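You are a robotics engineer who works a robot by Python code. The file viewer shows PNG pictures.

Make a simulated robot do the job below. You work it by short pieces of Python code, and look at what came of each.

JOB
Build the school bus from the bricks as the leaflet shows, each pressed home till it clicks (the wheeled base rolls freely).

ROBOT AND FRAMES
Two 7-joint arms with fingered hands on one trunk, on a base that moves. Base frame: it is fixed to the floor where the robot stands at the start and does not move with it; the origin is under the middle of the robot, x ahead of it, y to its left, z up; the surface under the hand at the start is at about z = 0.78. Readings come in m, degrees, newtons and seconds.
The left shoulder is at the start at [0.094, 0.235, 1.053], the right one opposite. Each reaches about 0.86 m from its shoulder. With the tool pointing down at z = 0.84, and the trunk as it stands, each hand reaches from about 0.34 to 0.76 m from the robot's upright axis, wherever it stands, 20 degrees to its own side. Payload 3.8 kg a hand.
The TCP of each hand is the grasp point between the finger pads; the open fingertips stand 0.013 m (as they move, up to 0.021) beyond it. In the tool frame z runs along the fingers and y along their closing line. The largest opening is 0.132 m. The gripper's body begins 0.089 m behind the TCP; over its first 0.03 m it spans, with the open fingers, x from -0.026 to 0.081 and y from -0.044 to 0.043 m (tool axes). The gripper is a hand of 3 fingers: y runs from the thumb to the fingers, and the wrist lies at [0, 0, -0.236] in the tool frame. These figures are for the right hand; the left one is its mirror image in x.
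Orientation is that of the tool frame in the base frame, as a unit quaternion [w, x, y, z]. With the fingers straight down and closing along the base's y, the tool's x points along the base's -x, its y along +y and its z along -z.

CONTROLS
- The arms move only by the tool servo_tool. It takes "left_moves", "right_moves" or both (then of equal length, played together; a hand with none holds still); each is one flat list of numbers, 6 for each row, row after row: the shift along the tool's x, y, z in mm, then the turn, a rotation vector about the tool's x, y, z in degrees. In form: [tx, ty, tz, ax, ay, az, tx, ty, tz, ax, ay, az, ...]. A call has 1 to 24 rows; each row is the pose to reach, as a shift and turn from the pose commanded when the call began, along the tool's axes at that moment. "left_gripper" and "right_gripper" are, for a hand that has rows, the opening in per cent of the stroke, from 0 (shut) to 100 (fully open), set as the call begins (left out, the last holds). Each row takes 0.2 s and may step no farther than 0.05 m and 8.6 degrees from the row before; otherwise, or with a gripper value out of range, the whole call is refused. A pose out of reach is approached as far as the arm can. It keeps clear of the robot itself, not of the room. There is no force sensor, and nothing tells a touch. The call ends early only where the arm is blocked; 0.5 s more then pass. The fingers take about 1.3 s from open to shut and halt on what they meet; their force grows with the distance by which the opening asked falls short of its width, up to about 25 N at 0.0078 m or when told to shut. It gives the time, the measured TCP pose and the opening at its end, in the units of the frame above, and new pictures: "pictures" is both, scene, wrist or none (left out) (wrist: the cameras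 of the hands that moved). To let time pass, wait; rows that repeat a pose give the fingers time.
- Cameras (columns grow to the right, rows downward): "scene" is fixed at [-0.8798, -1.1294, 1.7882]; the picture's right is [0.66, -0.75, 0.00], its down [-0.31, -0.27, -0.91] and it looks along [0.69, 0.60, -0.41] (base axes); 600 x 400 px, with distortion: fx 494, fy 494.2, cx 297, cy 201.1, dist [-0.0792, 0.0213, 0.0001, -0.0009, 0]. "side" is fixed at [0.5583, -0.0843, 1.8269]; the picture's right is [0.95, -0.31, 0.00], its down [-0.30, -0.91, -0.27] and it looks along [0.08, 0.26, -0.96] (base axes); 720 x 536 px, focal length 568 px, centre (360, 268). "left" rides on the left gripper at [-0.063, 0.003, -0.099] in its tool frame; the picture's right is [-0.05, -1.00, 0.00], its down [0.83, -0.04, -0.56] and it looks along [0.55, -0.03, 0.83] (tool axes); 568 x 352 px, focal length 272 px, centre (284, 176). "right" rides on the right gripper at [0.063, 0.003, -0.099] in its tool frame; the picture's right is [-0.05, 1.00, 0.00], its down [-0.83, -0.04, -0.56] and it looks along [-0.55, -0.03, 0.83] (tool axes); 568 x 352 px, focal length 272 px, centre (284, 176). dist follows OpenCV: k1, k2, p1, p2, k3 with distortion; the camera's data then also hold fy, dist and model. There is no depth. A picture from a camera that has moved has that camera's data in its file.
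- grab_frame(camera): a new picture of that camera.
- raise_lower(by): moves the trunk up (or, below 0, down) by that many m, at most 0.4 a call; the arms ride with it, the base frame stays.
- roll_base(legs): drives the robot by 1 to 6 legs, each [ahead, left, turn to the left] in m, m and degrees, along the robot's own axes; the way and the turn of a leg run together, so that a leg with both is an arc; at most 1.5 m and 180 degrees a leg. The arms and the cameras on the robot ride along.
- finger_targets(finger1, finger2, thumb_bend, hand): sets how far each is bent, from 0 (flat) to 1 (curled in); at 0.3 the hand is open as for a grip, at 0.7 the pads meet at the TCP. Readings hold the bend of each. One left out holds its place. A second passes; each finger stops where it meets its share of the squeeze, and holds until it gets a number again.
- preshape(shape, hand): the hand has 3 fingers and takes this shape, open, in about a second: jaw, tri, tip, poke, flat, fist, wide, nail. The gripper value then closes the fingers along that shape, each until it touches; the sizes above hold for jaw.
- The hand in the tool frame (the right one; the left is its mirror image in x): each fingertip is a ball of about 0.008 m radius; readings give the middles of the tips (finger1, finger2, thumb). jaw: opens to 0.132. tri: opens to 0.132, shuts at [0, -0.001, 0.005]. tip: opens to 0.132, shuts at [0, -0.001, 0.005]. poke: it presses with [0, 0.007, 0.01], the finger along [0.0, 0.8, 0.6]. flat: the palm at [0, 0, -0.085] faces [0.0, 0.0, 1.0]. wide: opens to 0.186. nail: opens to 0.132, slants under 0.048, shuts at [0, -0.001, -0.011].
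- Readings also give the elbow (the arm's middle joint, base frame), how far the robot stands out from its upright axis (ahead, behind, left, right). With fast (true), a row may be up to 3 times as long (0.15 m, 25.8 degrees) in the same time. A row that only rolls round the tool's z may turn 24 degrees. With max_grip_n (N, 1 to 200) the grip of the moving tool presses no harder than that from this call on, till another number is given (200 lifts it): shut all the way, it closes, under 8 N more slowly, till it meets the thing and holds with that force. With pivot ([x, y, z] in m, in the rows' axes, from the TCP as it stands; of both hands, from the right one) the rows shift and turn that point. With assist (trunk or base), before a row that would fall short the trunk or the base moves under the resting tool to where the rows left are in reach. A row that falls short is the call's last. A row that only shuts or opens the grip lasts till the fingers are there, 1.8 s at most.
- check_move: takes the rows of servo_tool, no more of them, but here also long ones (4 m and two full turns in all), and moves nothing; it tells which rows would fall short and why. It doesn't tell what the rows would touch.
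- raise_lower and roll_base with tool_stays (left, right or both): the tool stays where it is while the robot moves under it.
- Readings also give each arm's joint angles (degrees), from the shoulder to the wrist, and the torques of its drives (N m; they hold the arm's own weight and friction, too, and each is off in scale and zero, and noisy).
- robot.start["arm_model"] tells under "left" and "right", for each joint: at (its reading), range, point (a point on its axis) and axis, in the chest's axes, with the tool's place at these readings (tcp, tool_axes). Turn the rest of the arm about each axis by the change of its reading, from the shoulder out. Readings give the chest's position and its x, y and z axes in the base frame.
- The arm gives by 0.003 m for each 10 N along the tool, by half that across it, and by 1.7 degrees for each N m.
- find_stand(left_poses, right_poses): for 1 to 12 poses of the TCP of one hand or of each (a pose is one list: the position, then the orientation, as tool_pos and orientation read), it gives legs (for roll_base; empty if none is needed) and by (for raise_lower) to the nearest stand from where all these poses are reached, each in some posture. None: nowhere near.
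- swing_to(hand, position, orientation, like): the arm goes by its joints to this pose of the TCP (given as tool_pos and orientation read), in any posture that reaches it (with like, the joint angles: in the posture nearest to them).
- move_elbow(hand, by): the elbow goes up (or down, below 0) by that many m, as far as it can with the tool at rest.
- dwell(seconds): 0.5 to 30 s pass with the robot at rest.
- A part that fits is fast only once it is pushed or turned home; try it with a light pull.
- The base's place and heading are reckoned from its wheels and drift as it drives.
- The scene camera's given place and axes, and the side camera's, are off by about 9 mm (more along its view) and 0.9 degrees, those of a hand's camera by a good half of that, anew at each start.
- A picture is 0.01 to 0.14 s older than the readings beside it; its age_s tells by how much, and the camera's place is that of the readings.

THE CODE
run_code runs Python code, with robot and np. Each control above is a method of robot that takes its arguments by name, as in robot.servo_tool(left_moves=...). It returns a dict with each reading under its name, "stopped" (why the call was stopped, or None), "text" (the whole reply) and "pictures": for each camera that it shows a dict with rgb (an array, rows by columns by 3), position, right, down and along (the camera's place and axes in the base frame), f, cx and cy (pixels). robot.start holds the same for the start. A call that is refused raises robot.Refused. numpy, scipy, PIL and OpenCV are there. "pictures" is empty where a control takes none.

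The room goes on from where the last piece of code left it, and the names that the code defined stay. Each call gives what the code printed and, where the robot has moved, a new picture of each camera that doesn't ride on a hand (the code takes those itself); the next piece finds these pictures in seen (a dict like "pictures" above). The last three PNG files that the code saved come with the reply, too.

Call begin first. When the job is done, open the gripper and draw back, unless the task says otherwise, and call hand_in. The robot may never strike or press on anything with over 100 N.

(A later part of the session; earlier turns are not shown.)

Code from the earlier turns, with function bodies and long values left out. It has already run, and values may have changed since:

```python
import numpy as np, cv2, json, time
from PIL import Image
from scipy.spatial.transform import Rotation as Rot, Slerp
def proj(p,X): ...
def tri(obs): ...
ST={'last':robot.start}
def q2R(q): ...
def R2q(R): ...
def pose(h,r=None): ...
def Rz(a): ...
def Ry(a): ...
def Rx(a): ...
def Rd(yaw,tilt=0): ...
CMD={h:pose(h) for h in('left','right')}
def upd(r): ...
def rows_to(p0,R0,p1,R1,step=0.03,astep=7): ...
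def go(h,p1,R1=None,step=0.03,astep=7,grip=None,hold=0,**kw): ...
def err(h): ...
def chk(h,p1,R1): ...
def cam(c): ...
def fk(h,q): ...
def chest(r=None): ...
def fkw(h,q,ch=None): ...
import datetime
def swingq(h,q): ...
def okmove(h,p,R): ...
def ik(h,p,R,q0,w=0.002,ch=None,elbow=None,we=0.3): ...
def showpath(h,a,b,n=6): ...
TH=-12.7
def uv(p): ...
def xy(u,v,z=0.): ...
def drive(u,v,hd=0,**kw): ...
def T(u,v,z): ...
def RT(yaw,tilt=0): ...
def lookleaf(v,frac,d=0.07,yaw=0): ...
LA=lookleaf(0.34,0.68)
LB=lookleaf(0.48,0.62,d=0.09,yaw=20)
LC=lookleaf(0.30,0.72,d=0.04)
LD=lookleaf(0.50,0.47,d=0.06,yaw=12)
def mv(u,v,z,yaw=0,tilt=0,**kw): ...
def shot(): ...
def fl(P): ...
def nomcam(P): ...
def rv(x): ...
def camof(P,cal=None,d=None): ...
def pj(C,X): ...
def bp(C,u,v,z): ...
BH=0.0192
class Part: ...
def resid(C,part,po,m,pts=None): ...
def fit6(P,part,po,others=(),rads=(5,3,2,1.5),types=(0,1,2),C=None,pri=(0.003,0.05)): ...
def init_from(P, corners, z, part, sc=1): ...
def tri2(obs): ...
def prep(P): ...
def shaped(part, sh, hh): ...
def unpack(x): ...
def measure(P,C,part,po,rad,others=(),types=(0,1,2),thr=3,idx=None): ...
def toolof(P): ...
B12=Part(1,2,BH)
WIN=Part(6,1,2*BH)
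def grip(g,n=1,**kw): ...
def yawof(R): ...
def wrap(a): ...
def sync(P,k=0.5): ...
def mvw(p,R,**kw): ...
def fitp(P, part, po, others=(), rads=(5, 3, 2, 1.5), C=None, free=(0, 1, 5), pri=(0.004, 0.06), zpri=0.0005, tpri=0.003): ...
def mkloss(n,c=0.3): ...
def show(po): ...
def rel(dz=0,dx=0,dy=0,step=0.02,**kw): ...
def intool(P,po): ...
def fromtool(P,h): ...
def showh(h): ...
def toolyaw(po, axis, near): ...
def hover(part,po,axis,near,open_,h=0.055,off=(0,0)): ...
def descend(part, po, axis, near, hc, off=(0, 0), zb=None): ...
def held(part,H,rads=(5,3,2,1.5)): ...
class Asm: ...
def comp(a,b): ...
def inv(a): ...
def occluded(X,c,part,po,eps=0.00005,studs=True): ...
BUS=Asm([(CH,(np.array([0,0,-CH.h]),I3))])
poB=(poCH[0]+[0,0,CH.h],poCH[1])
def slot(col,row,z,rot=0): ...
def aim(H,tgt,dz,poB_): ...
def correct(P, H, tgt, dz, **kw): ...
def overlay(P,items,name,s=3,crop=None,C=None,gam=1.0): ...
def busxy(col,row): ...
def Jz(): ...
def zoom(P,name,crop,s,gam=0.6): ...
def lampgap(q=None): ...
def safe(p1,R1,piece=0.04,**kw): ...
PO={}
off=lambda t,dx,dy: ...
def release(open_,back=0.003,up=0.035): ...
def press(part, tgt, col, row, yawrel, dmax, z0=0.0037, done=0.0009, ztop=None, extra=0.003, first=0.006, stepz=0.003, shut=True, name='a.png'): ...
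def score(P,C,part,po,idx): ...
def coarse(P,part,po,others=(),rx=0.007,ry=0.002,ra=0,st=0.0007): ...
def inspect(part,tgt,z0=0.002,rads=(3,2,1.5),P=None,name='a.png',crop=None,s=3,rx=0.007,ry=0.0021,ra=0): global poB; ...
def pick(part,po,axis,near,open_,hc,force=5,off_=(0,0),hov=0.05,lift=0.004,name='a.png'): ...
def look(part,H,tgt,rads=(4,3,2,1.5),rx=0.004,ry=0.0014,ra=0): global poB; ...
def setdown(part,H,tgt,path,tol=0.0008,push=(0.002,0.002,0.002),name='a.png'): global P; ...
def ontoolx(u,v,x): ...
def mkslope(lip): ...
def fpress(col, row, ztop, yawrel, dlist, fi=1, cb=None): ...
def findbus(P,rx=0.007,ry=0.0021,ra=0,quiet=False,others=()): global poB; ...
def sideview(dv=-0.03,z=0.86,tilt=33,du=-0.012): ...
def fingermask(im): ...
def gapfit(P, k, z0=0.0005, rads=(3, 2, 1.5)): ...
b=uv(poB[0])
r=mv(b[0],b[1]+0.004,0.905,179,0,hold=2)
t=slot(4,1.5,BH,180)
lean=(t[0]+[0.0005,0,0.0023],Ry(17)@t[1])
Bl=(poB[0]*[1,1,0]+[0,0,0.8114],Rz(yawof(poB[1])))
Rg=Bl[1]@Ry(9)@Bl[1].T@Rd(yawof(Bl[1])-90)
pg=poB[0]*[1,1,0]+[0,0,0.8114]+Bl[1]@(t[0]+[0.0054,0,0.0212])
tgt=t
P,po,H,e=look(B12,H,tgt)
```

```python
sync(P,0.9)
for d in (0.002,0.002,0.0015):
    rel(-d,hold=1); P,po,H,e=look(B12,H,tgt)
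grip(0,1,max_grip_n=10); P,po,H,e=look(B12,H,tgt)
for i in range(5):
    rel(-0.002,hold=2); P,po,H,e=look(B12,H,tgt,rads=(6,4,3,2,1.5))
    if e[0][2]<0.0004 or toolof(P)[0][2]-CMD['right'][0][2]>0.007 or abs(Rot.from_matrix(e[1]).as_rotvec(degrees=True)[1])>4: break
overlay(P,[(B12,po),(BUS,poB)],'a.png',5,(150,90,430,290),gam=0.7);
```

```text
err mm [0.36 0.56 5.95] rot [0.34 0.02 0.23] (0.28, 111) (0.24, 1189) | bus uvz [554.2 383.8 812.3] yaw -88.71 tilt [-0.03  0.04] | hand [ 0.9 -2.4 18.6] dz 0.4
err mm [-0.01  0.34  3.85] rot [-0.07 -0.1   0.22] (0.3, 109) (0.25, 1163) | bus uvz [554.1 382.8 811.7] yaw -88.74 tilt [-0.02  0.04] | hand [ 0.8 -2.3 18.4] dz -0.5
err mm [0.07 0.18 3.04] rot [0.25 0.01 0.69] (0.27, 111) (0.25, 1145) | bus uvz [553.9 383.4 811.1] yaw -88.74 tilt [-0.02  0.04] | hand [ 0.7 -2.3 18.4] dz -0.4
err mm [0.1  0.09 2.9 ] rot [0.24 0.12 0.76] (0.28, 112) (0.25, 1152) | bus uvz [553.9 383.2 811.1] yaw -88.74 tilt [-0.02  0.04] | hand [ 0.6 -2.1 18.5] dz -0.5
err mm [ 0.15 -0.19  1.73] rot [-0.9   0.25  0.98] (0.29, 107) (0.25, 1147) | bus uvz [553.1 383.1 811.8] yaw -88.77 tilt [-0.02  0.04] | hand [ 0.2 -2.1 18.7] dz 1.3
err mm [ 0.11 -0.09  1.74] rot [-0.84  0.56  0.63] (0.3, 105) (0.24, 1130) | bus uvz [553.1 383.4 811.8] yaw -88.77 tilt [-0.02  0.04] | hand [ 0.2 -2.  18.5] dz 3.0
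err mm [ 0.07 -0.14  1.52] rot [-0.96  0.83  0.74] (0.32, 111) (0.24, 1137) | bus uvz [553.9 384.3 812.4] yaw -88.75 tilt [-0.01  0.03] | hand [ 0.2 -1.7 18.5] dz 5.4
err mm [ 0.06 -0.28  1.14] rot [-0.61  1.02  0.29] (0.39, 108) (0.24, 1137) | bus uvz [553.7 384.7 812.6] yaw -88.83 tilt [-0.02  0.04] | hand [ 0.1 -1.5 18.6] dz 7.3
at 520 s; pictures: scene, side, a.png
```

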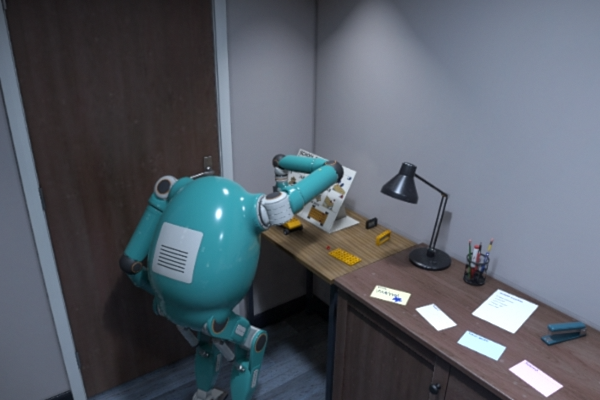

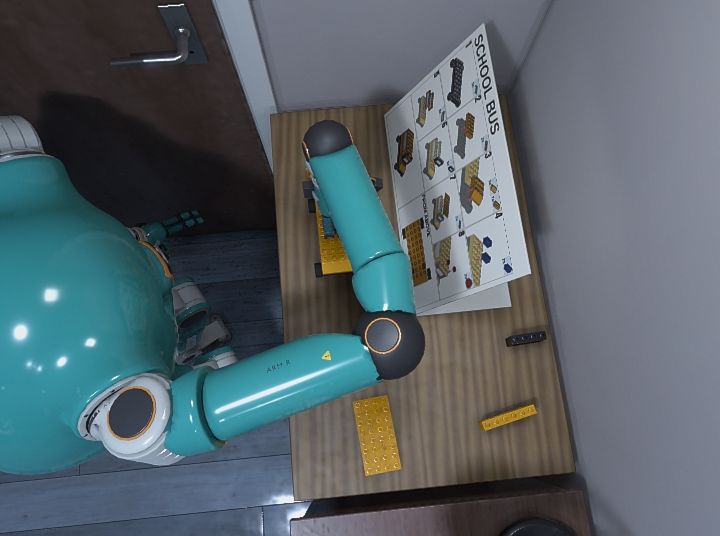

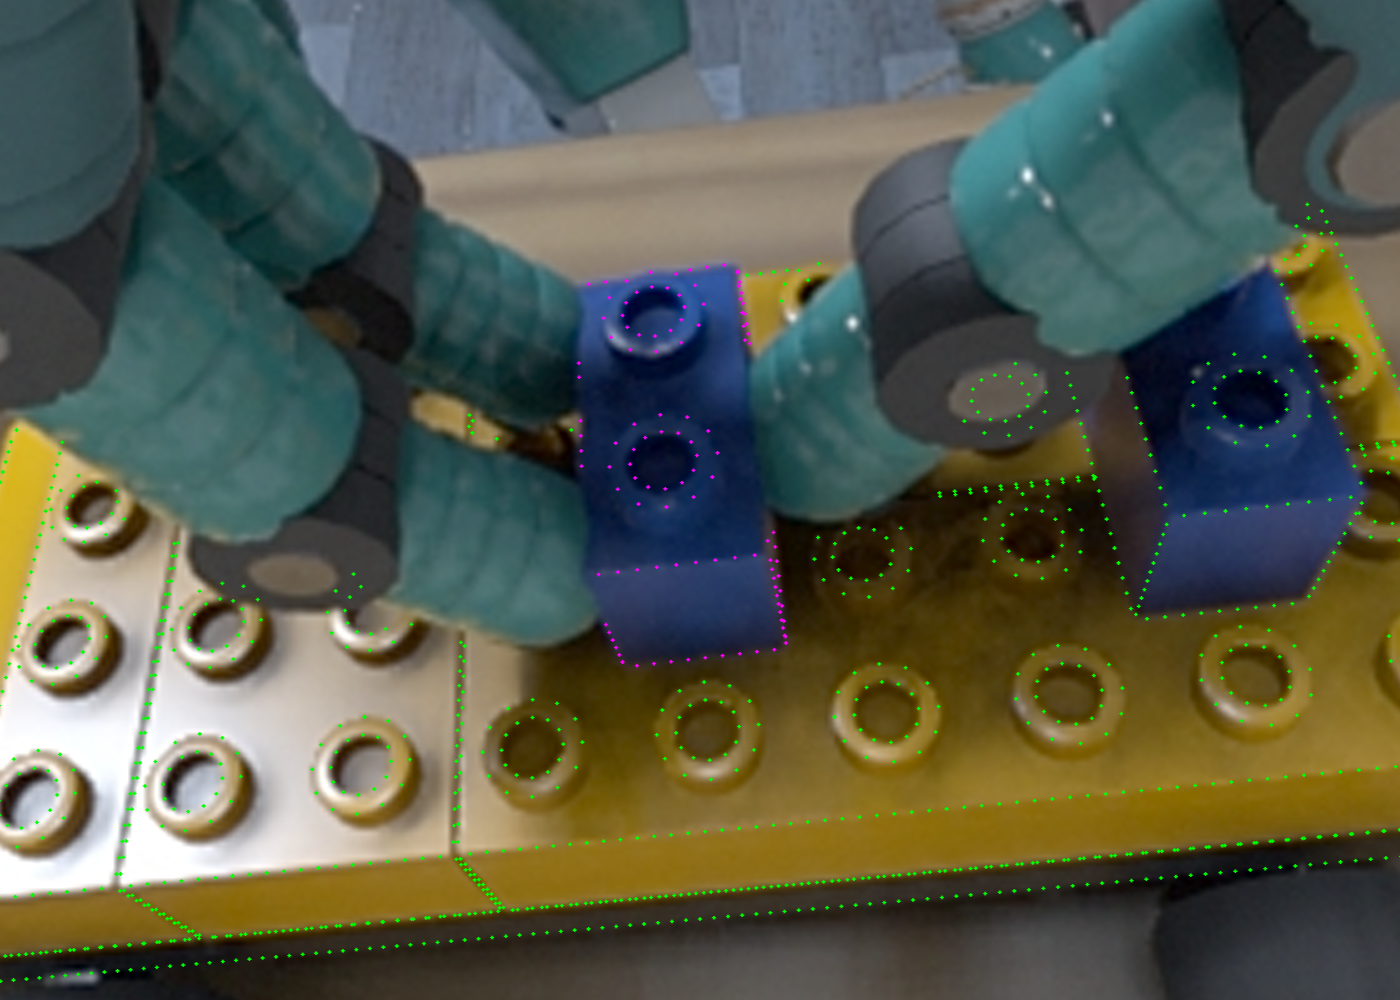

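```python
rel(0.007,step=0.003,hold=1); grip(20,2); rel(0.035,step=0.012,hold=1)
BUS.add(B12,tgt); P=shot(); findbus(P); gapfit(P,-1,0.001)
Pp=fpress(4,1.5,2*BH+0.0045+0.001,180,(0.003,0.007,0.011),fi=0)
rel(0.005); grip(100,1)
P=sideview(dv=0.015,z=0.88,tilt=30); gapfit(P,-1); gapfit(P,-2)
zoom(P,'a.png',(100,150,420,330),5,0.7)
```

```text
bus uvz [554.1 391.2 811.8] yaw -88.73 tilt [-0.04  0.03] (0.27, 1618)
item -1 gap 1.60 mm tilt [-0.49  2.32] 0.33 118
[ 0.0119  0.0036  0.0043 -0.012   0.0037  0.0037 -0.0005 -0.0034  0.0027]
bus uvz [553.3 390.7 811.8] yaw -88.87 tilt [-0.01 -0.01] (0.25, 706)
cmd 3.0 tcp -1.8 give 1.2 [ 0.012   0.0027  0.0043 -0.012   0.0037  0.0037  0.     -0.005   0.0024] bus [553.6722 391.2754]
cmd 7.0 tcp -4.7 give 2.3 [ 0.0118  0.0014  0.0034 -0.012   0.0037  0.0037  0.     -0.005   0.0024] bus [553.6833 388.3188]
cmd 11.0 tcp -4.8 give 6.2 [ 0.0118  0.0014  0.0034 -0.012   0.0037  0.0037  0.     -0.005   0.0024] bus [553.8658 387.8815]
bus uvz [553.3 387.  811.2] yaw -88.77 tilt [-0.01 -0.01] (0.28, 1760)
item -1 gap 0.07 mm tilt [0.3  0.31] 0.31 125
item -2 gap 0.08 mm tilt [-0.14 -0.01] 0.3 126
at 542 s; pictures: scene, side, a.png
```

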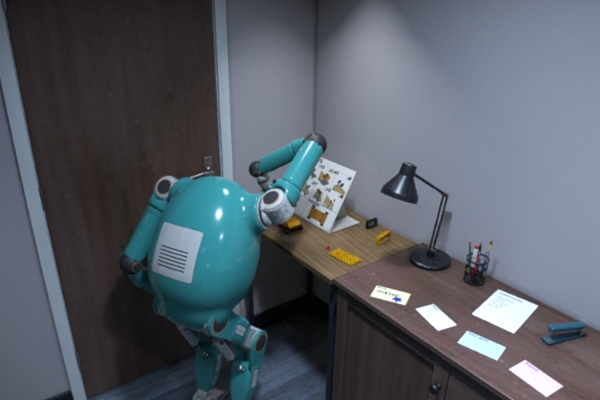

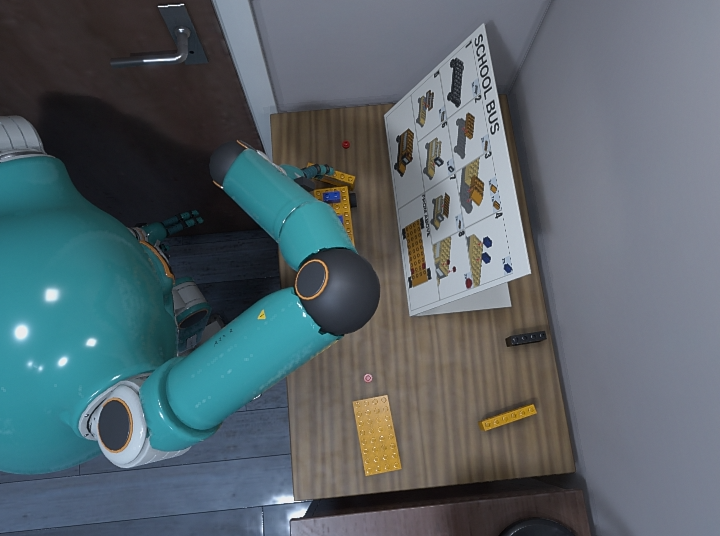

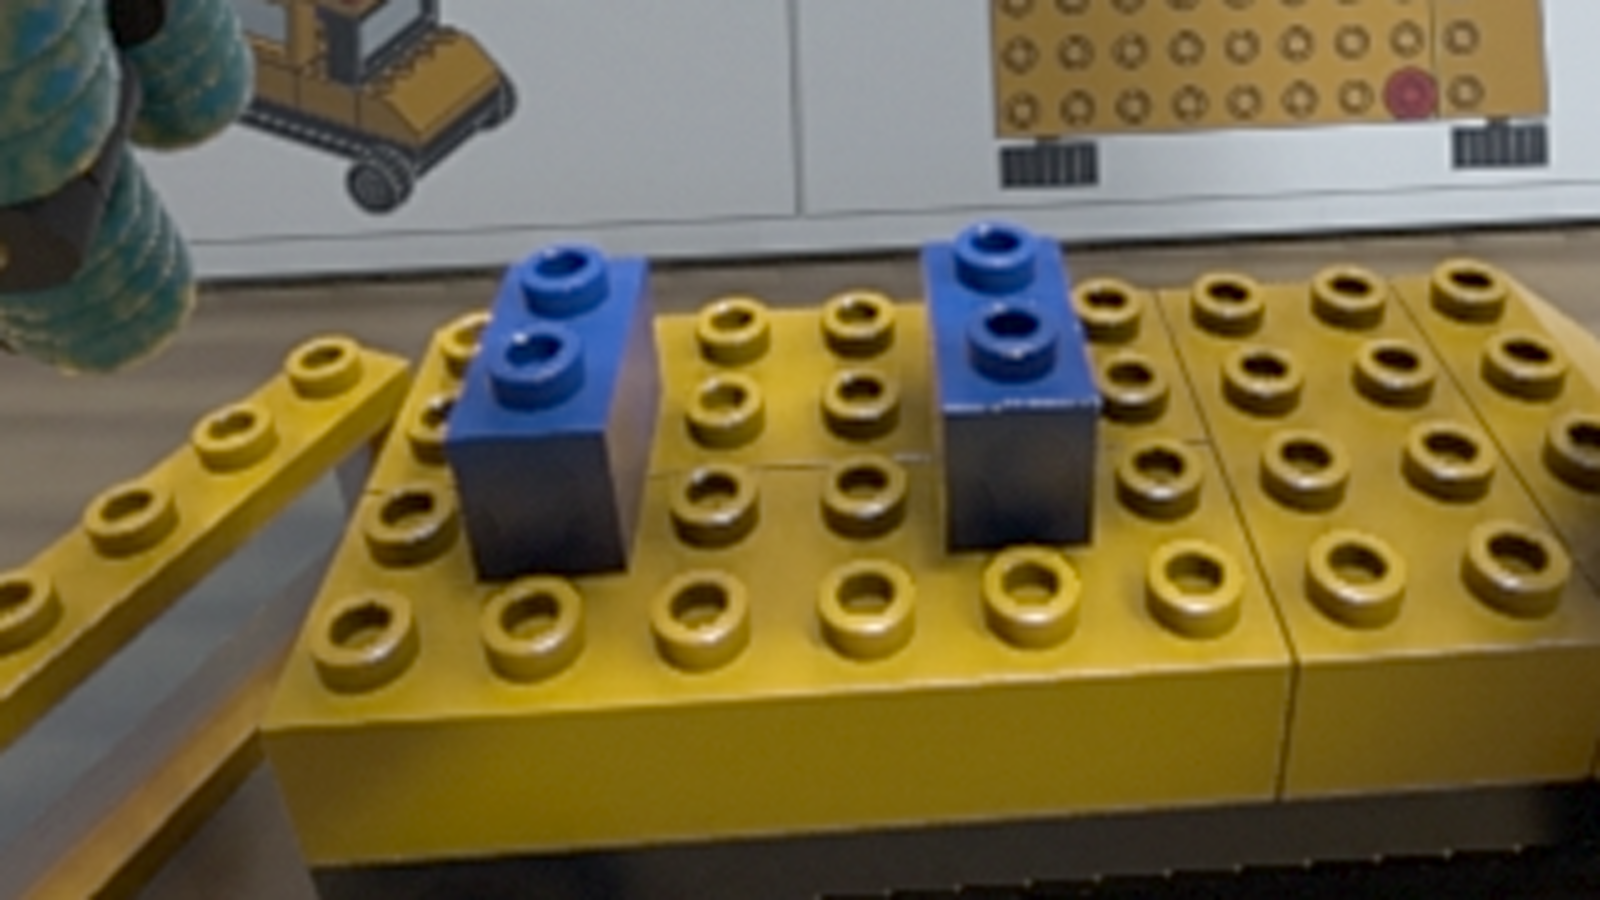

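```python
import inspect as _I
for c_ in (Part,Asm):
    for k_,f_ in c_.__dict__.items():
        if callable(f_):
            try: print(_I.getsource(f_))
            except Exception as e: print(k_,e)
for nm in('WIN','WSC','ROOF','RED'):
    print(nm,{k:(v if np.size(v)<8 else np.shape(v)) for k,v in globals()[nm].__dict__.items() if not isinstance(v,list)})
print(type(LA),type(LB),type(LC),type(LD))
import glob,os
print(sorted(glob.glob('*.png'),key=os.path.getmtime)); print(os.getcwd())
print(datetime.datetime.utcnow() if hasattr(datetime,'datetime') else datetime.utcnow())
```

```text
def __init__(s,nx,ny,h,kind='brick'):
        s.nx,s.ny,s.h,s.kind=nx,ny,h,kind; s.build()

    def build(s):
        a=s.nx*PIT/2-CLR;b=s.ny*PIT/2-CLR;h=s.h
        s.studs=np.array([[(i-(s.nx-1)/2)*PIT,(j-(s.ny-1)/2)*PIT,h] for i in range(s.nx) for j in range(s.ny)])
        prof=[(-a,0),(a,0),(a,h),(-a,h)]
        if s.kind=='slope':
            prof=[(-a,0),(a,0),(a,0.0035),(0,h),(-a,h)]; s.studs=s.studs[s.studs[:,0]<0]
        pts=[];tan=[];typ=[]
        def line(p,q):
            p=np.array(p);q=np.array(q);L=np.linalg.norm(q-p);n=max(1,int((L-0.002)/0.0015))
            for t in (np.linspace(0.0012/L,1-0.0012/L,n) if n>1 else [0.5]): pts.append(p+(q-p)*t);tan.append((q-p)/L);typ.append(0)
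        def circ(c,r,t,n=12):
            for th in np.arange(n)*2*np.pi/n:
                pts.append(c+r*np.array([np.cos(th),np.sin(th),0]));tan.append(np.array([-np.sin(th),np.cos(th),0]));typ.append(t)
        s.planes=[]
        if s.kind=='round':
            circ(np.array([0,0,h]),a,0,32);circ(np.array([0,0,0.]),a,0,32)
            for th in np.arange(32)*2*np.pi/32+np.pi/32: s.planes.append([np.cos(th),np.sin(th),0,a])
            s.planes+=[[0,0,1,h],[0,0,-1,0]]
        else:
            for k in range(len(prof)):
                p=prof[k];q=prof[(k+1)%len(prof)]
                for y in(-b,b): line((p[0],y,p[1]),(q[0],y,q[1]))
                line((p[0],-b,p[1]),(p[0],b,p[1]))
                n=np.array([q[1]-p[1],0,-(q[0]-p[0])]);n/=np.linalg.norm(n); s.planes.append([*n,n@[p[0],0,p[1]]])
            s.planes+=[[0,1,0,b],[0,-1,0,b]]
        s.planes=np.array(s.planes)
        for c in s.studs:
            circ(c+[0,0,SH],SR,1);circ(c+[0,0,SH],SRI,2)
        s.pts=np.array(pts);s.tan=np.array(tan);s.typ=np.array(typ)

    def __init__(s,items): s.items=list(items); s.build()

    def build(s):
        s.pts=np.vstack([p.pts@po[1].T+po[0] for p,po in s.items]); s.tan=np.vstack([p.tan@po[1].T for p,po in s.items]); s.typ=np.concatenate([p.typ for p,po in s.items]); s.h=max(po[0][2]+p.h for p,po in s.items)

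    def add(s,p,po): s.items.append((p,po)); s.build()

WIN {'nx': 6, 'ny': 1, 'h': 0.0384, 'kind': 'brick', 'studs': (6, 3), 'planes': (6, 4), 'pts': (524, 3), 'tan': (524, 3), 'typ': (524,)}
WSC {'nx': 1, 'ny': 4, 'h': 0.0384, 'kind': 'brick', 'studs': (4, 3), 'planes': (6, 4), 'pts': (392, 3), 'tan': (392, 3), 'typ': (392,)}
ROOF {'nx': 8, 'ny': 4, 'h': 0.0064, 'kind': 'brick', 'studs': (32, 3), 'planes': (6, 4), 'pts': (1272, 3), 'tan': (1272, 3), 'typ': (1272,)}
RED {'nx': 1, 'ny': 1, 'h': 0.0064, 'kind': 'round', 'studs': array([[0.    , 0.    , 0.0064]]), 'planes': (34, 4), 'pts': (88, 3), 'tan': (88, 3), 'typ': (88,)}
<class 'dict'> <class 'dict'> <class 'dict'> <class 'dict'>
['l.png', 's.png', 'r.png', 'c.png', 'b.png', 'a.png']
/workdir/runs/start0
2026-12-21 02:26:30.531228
at 542 s; pictures: none, as the robot has not moved
```

```python
b=uv(poB[0]); print(show(poB))
mv(0.541,0.42,0.92,0,10); r=mv(0.54,0.45,0.92,0,0,hold=2); P=shot(); findbus(P)
zoom(P,'a.png',None,2,0.7)
ims=[np.array(Image.fromarray(x['rgb'])) for x in (LA,LB,LC,LD)]
Image.fromarray(np.vstack([np.hstack(ims[:2]),np.hstack(ims[2:])])).resize((1704,1056),Image.LANCZOS).save('b.png')
print(list(PO.keys()), r['right_joint angles'])
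```

```text
uvz [553.3 387.  811.2] yaw -88.77 tilt [-0.01 -0.01]
bus uvz [553.2 386.9 811.1] yaw -88.82 tilt [ 0.02 -0.  ] (0.22, 1915)
['b26b', 'win2', 'wsc', 'slope', 'b24', 'win1', 'red1', 'blue2', 'red2', 'roof', 'blue1'] [141.0, 43.3, -94.0, 94.8, 114.6, -79.9, 12.7]
at 544 s; pictures: scene, side, a.png, b.png
```

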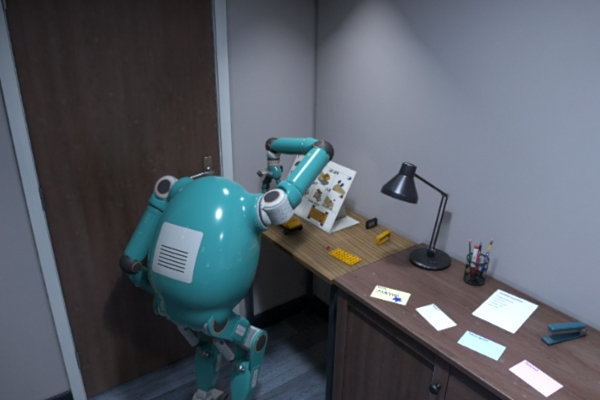

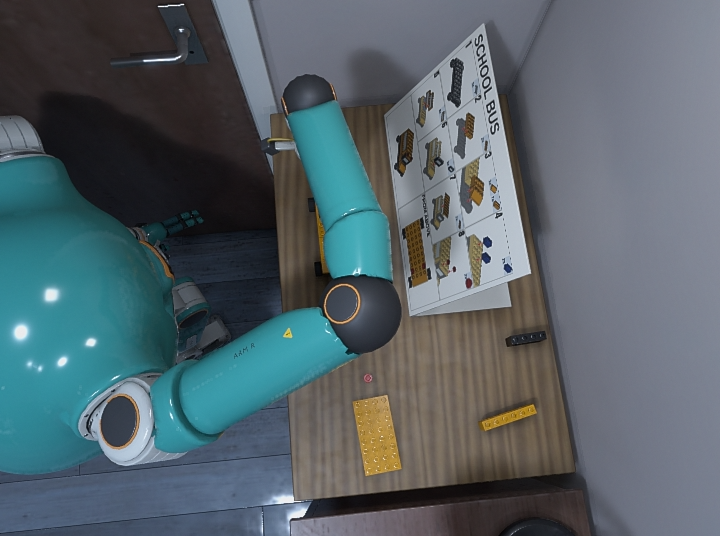

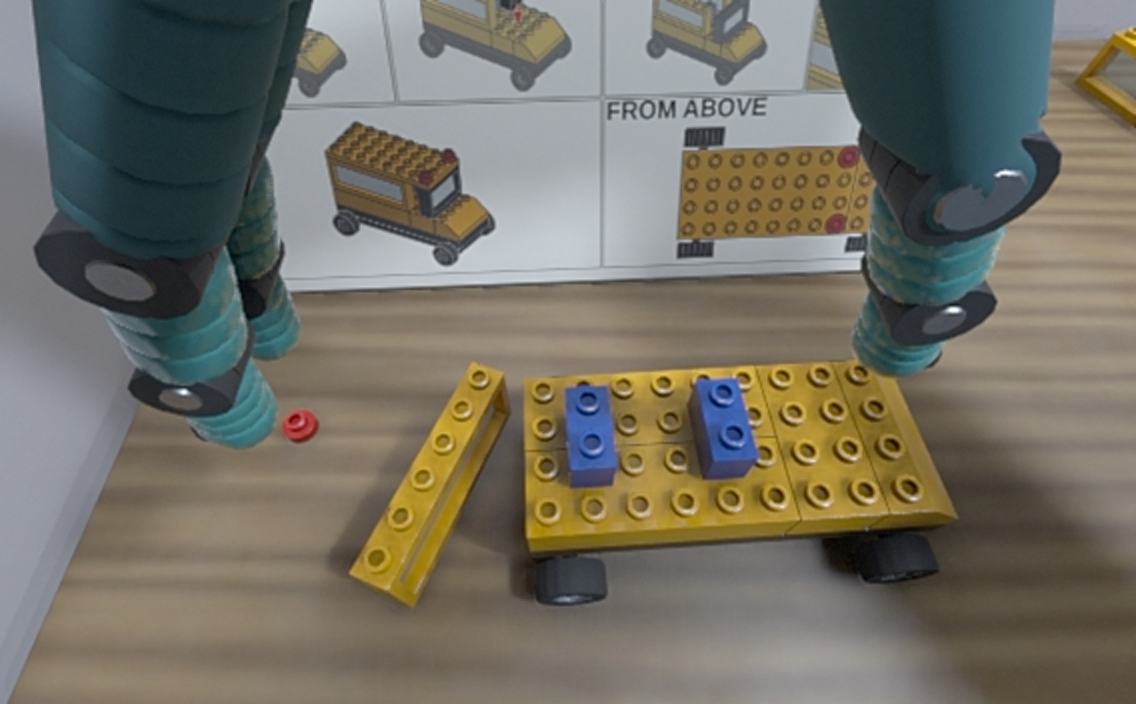

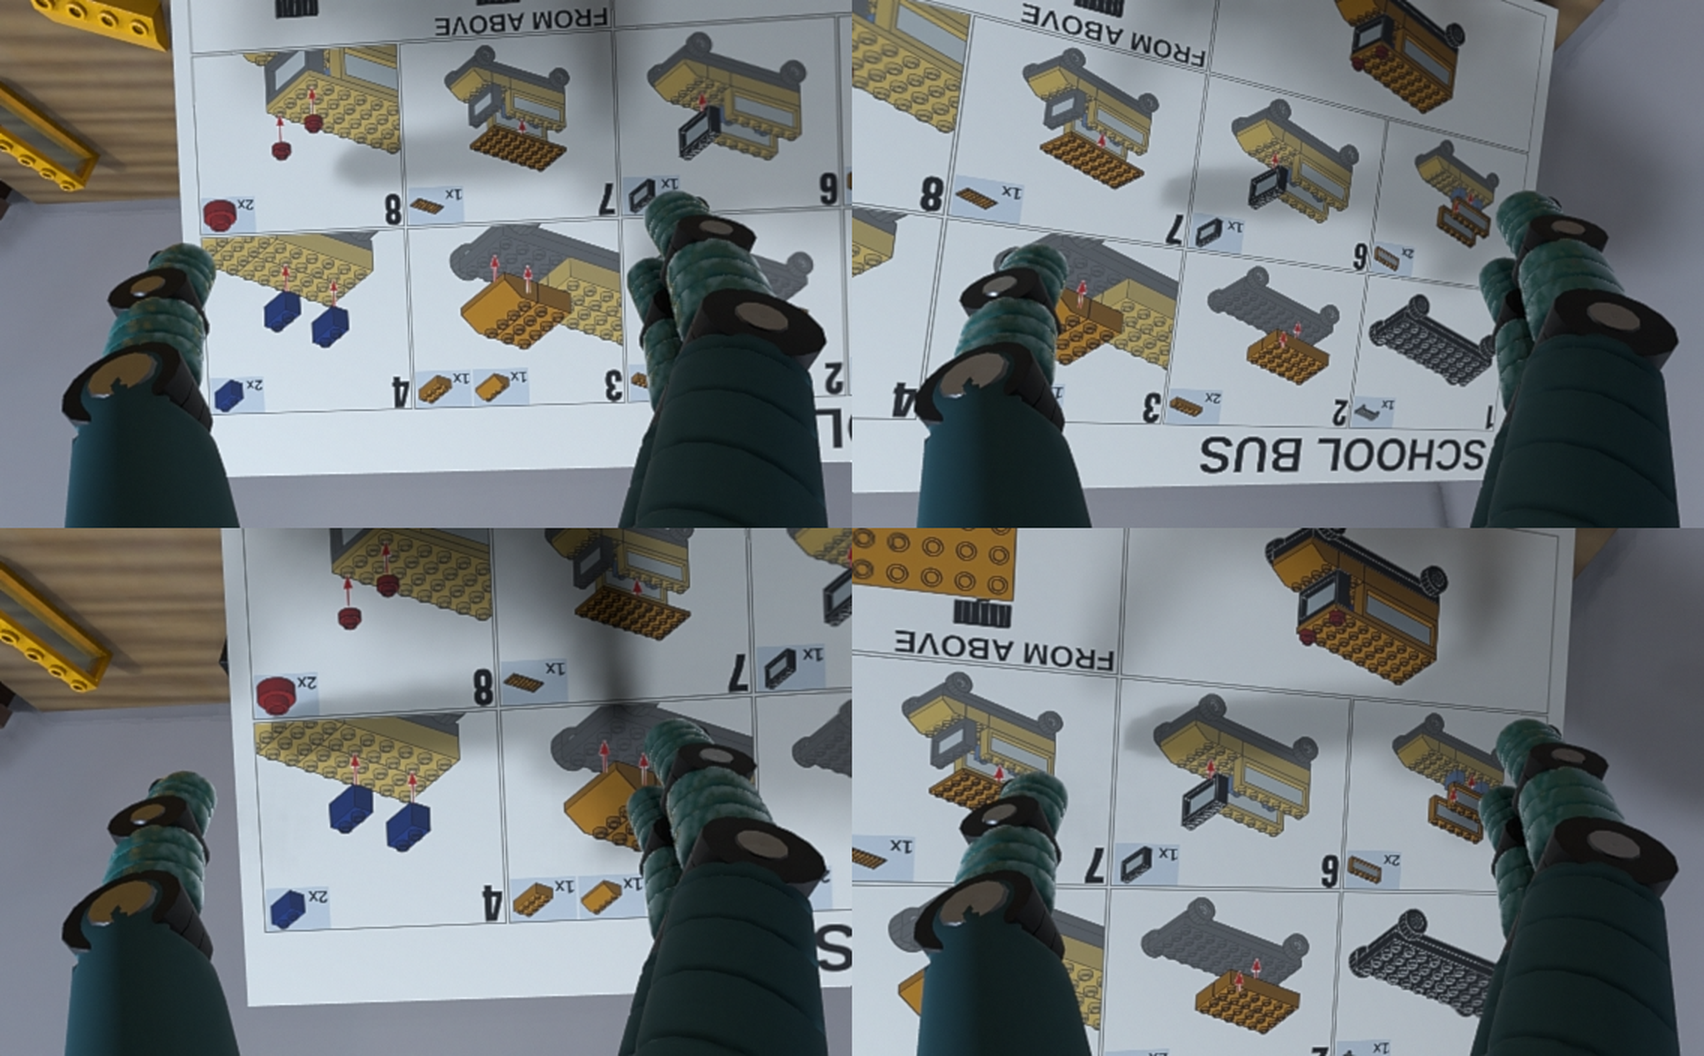

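```python
po=coarse(P,WIN,PO['win1'],[(BUS,poB)],0.008,0.008,3); po,q=fitp(P,WIN,po,others=[(BUS,poB)]); print(show(po),q, show(PO['win1'])); PO['win1']=po
overlay(P,[(WIN,po),(BUS,poB)],'a.png',6,(130,160,300,320),gam=0.6)
zoom(P,'b.png',(130,160,300,320),6,0.6)
def cr(L,box,s): 
    im=Image.fromarray(L['rgb'][::-1,::-1]).crop(box); im=im.resize((im.width*s,im.height*s),Image.BICUBIC); return (255*(np.array(im)/255.)**0.7).astype(np.uint8)
a1=cr(LD,(110,120,210,220),6); a2=cr(LD,(270,130,370,230),6); a3=cr(LD,(130,245,230,345),6); a4=cr(LA,(468,200,568,300),6); a5=cr(LC,(468,200,568,300),6); a6=cr(LD,(440,130,540,230),6)
Image.fromarray(np.vstack([np.hstack([a1,a2,a3]),np.hstack([a4,a5,a6])])).save('c.png')
```

```text
uvz [554.  503.5 779.1] yaw -24.02 tilt [-0.3  -0.33] (0.16, 412) uvz [555.3 503.1 779.4] yaw -23.80 tilt [-0.37 -0.33]
at 544 s; pictures: a.png, b.png, c.png
```

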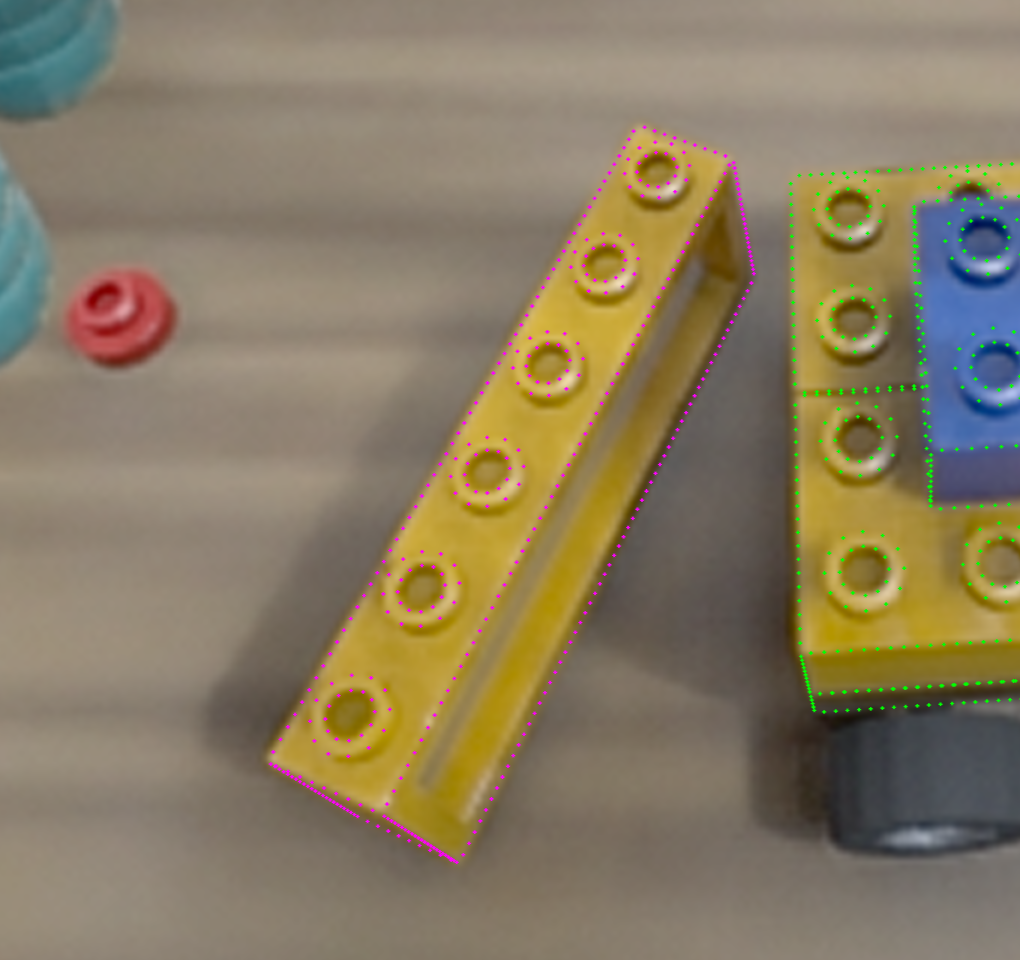

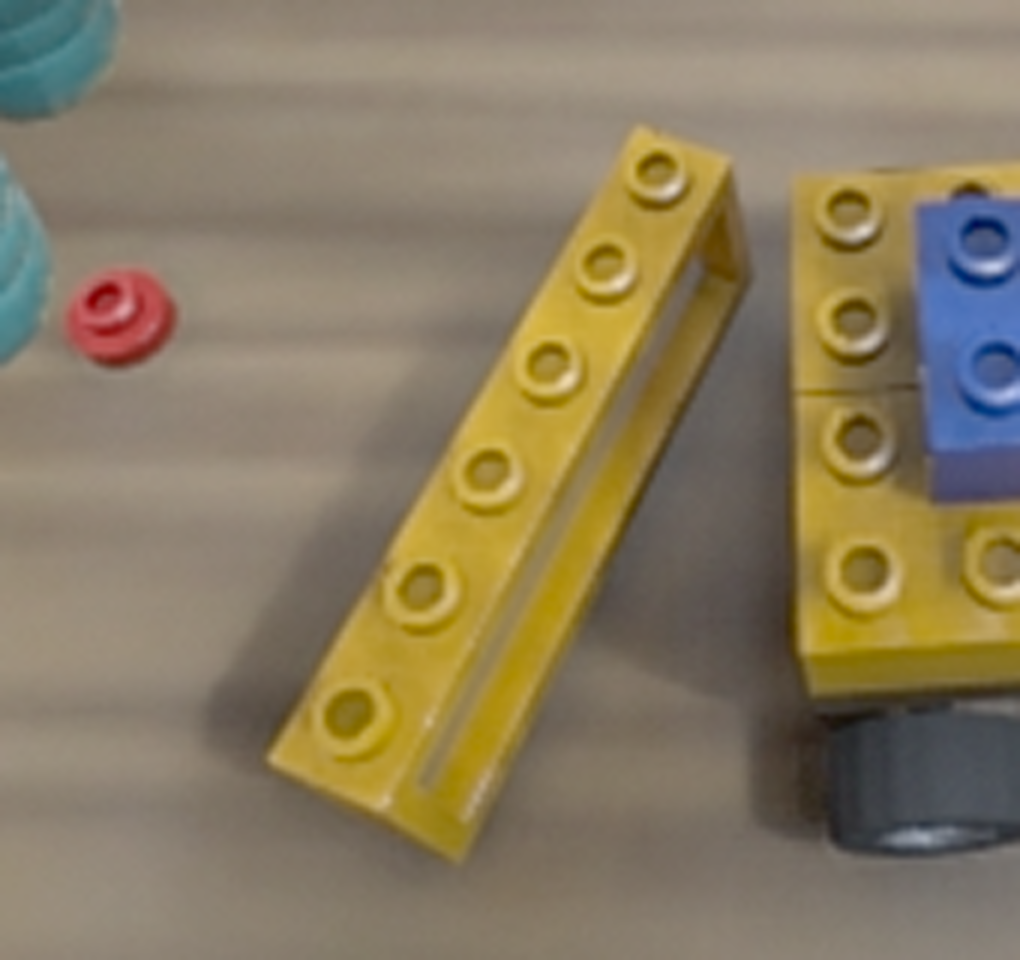

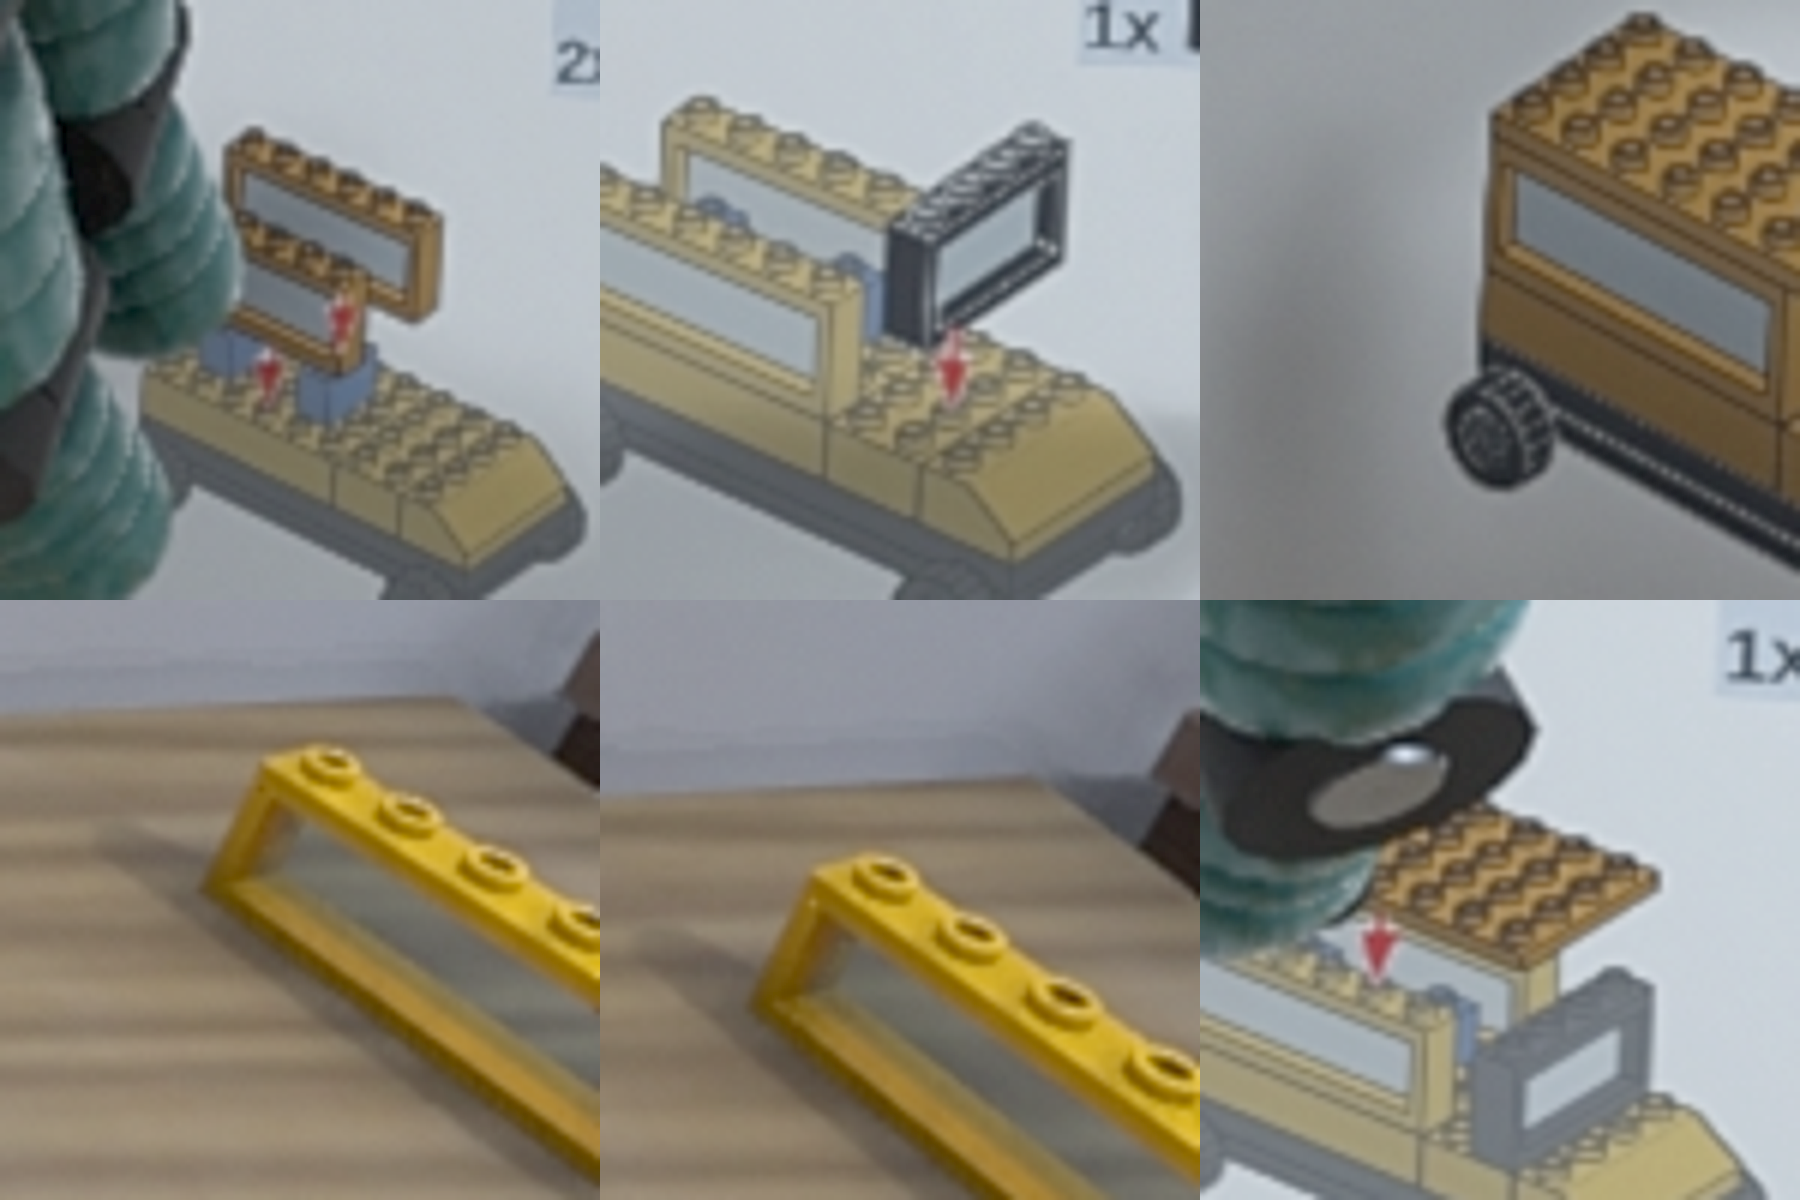

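```python
c=busxy(4,1.5); R=Rd(yawof(poB[1])+90)
mvw([c[0],c[1],0.90],R,grip=20,hold=2)
mvw([c[0],c[1],0.872],R,hold=2); P=shot(); sync(P,0.7); findbus(P); c=busxy(4,1.5); R=Rd(yawof(poB[1])+90)
r=mvw([c[0],c[1],0.8114+BH+0.016+0.0047],R,step=0.008,hold=2); P=shot(); findbus(P)
print(showh(intool(P,comp(poB,slot(4,1.5,BH)))),r['right_width'])
r=grip(0,2,max_grip_n=3); print(r['right_width'])
P=shot(); findbus(P); overlay(P,[(BUS,poB)],'a.png',2,gam=0.7)
```

```text
bus uvz [553.3 387.4 811.8] yaw -88.77 tilt [0.01 0.04] (0.24, 1568)
bus uvz [554.3 386.  811.7] yaw -88.93 tilt [0.   0.01] (0.24, 1348)
in tool [-0.1  -0.69 18.94] up [0.18 0.14] xaxis [-0.0001 -1.     -0.0025] 0.0279
0.014
bus uvz [554.4 387.  811.7] yaw -88.91 tilt [-0.    0.01] (0.24, 1325)
at 549 s; pictures: scene, side, a.png
```

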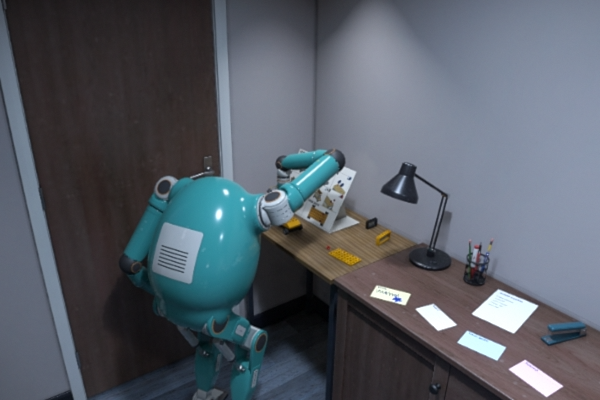

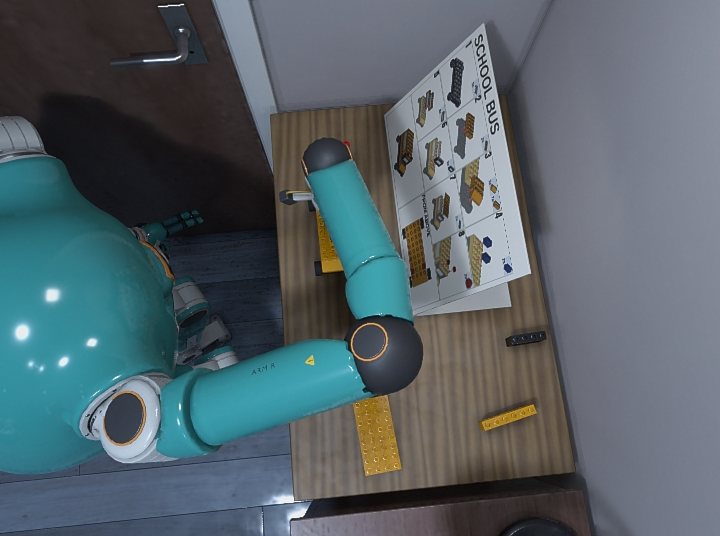

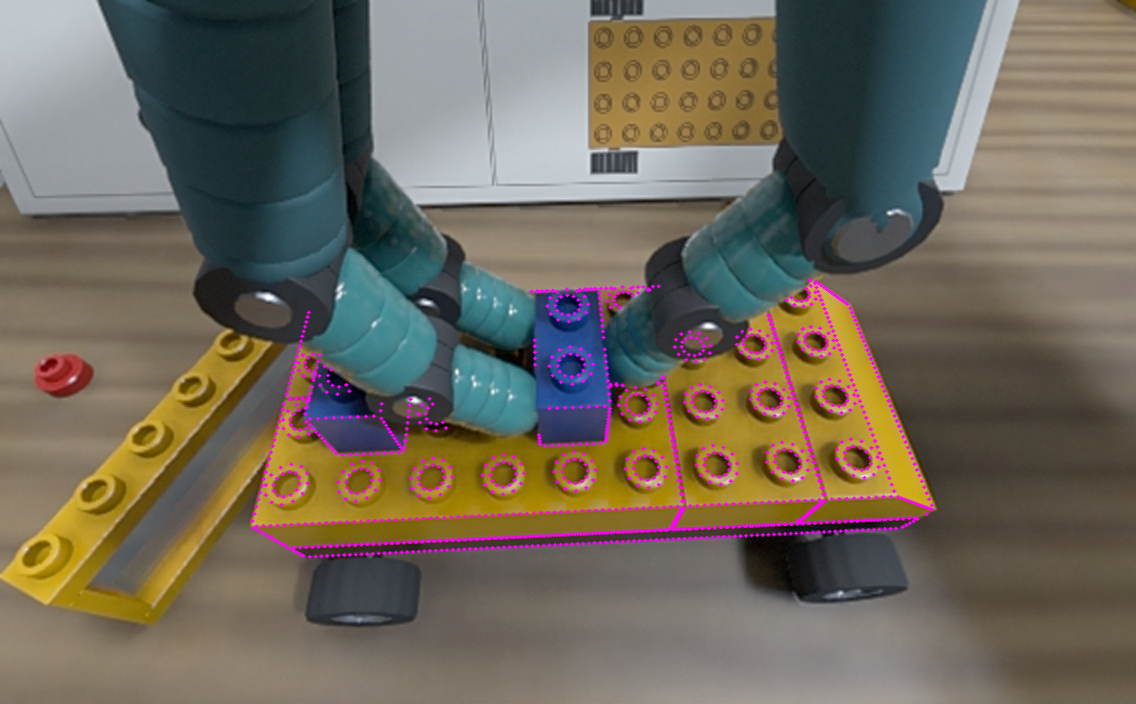

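```python
d=poB[1][:,0]*0.055; rel(0,d[0],d[1],step=0.005,hold=2); poB=(poB[0]+[d[0],d[1],0],poB[1])
P=shot(); findbus(P); grip(18,2); rel(0.03,step=0.01)
rel(0.015); P=shot(); findbus(P)
po=PO['win1']; y=toolyaw(po,1,-24); print(y-TH)
r=mvw([po[0][0],po[0][1],0.885],Rd(y),grip=28,hold=2); r=mvw([po[0][0],po[0][1],0.85],Rd(y),hold=2)
P=shot(); sync(P,0.7); findbus(P); po,q=fitp(P,WIN,po,others=[(BUS,poB)]); print(show(po),q,r['right_joint angles']); PO['win1']=po
overlay(P,[(WIN,po),(BUS,poB)],'a.png',2,gam=0.7)
```

```text
bus uvz [553.3 331.2 811.5] yaw -88.41 tilt [ 0.01 -0.  ] (0.24, 1320)
bus uvz [553.8 331.4 812. ] yaw -88.38 tilt [0.05 0.04] (0.23, 1702)
-24.02233546478647
bus uvz [554.4 331.5 811.6] yaw -88.35 tilt [ 0.05 -0.02] (0.2, 822)
uvz [555.1 503.4 779.4] yaw -23.90 tilt [-0.27 -0.36] (0.2, 330) [136.2, 32.8, -99.8, 82.9, 112.5, -73.0, 32.5]
at 558 s; pictures: scene, side, a.png
```

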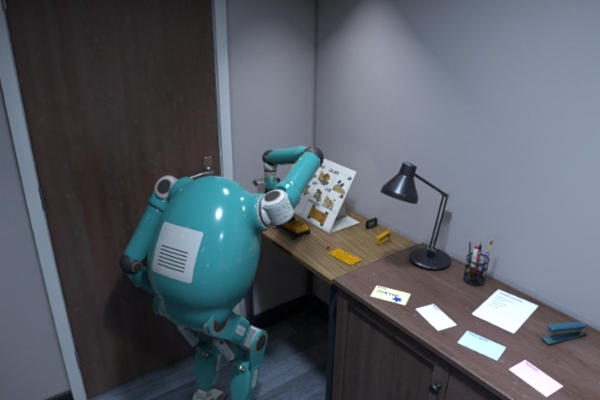

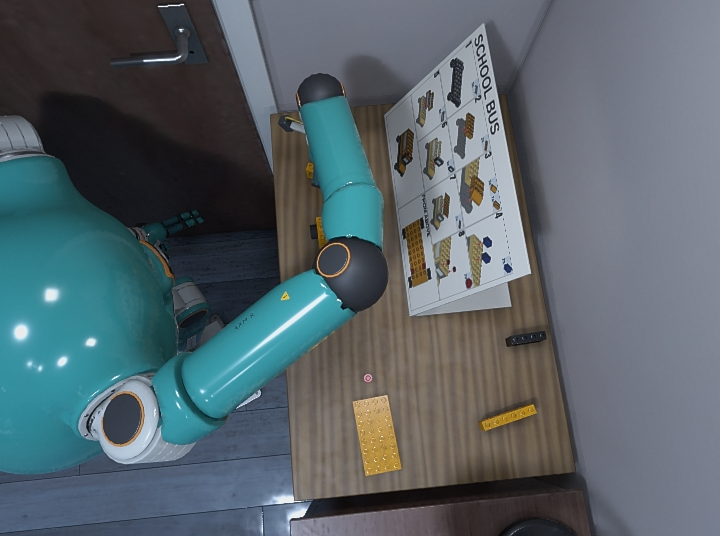

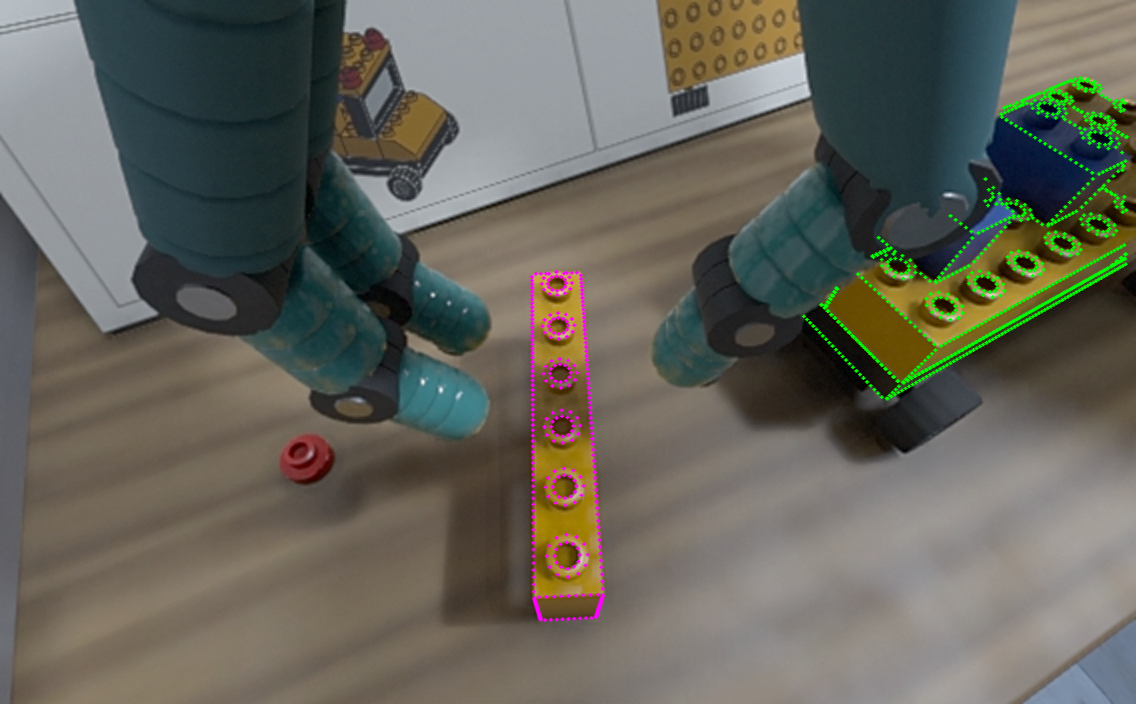

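```python
P,po,H=descend(WIN,PO['win1'],1,-24,0.027)
d=H[0]
if abs(d[0])>0.0009 or abs(d[1])>0.0008:
    p,R=CMD['right']; go('right',p+R@[d[0]*.7,d[1]*.7,0],R,hold=2); P,po,H=held(WIN,H)
r=grip(0,2,max_grip_n=3); print(r['right_width'],r['right_fingertips']); P,po,H=held(WIN,H)
overlay(P,[(WIN,po)],'a.png',3,gam=0.7)
```

```text
down in tool [ 0.06 -0.88 32.81] up [ 0.08 -0.25] xaxis [-1.      0.003  -0.0014] (0.22, 335)
t 559.8 w 0.0353 in tool [ 0.26 -0.88 32.32] up [-0.02 -0.24] xaxis [-1.      0.0035  0.0003] (0.23, 338)
0.0035 [[0.012, 0.0098, 0.0051], [-0.0121, 0.0103, 0.0049], [-0.0004, -0.0101, 0.0038]]
t 561.4 w 0.0035 in tool [-0.37 -0.15 34.67] up [-0.99 -1.86] xaxis [-0.9999  0.0018  0.0172] (0.43, 206)
at 561 s; pictures: scene, side, a.png
```

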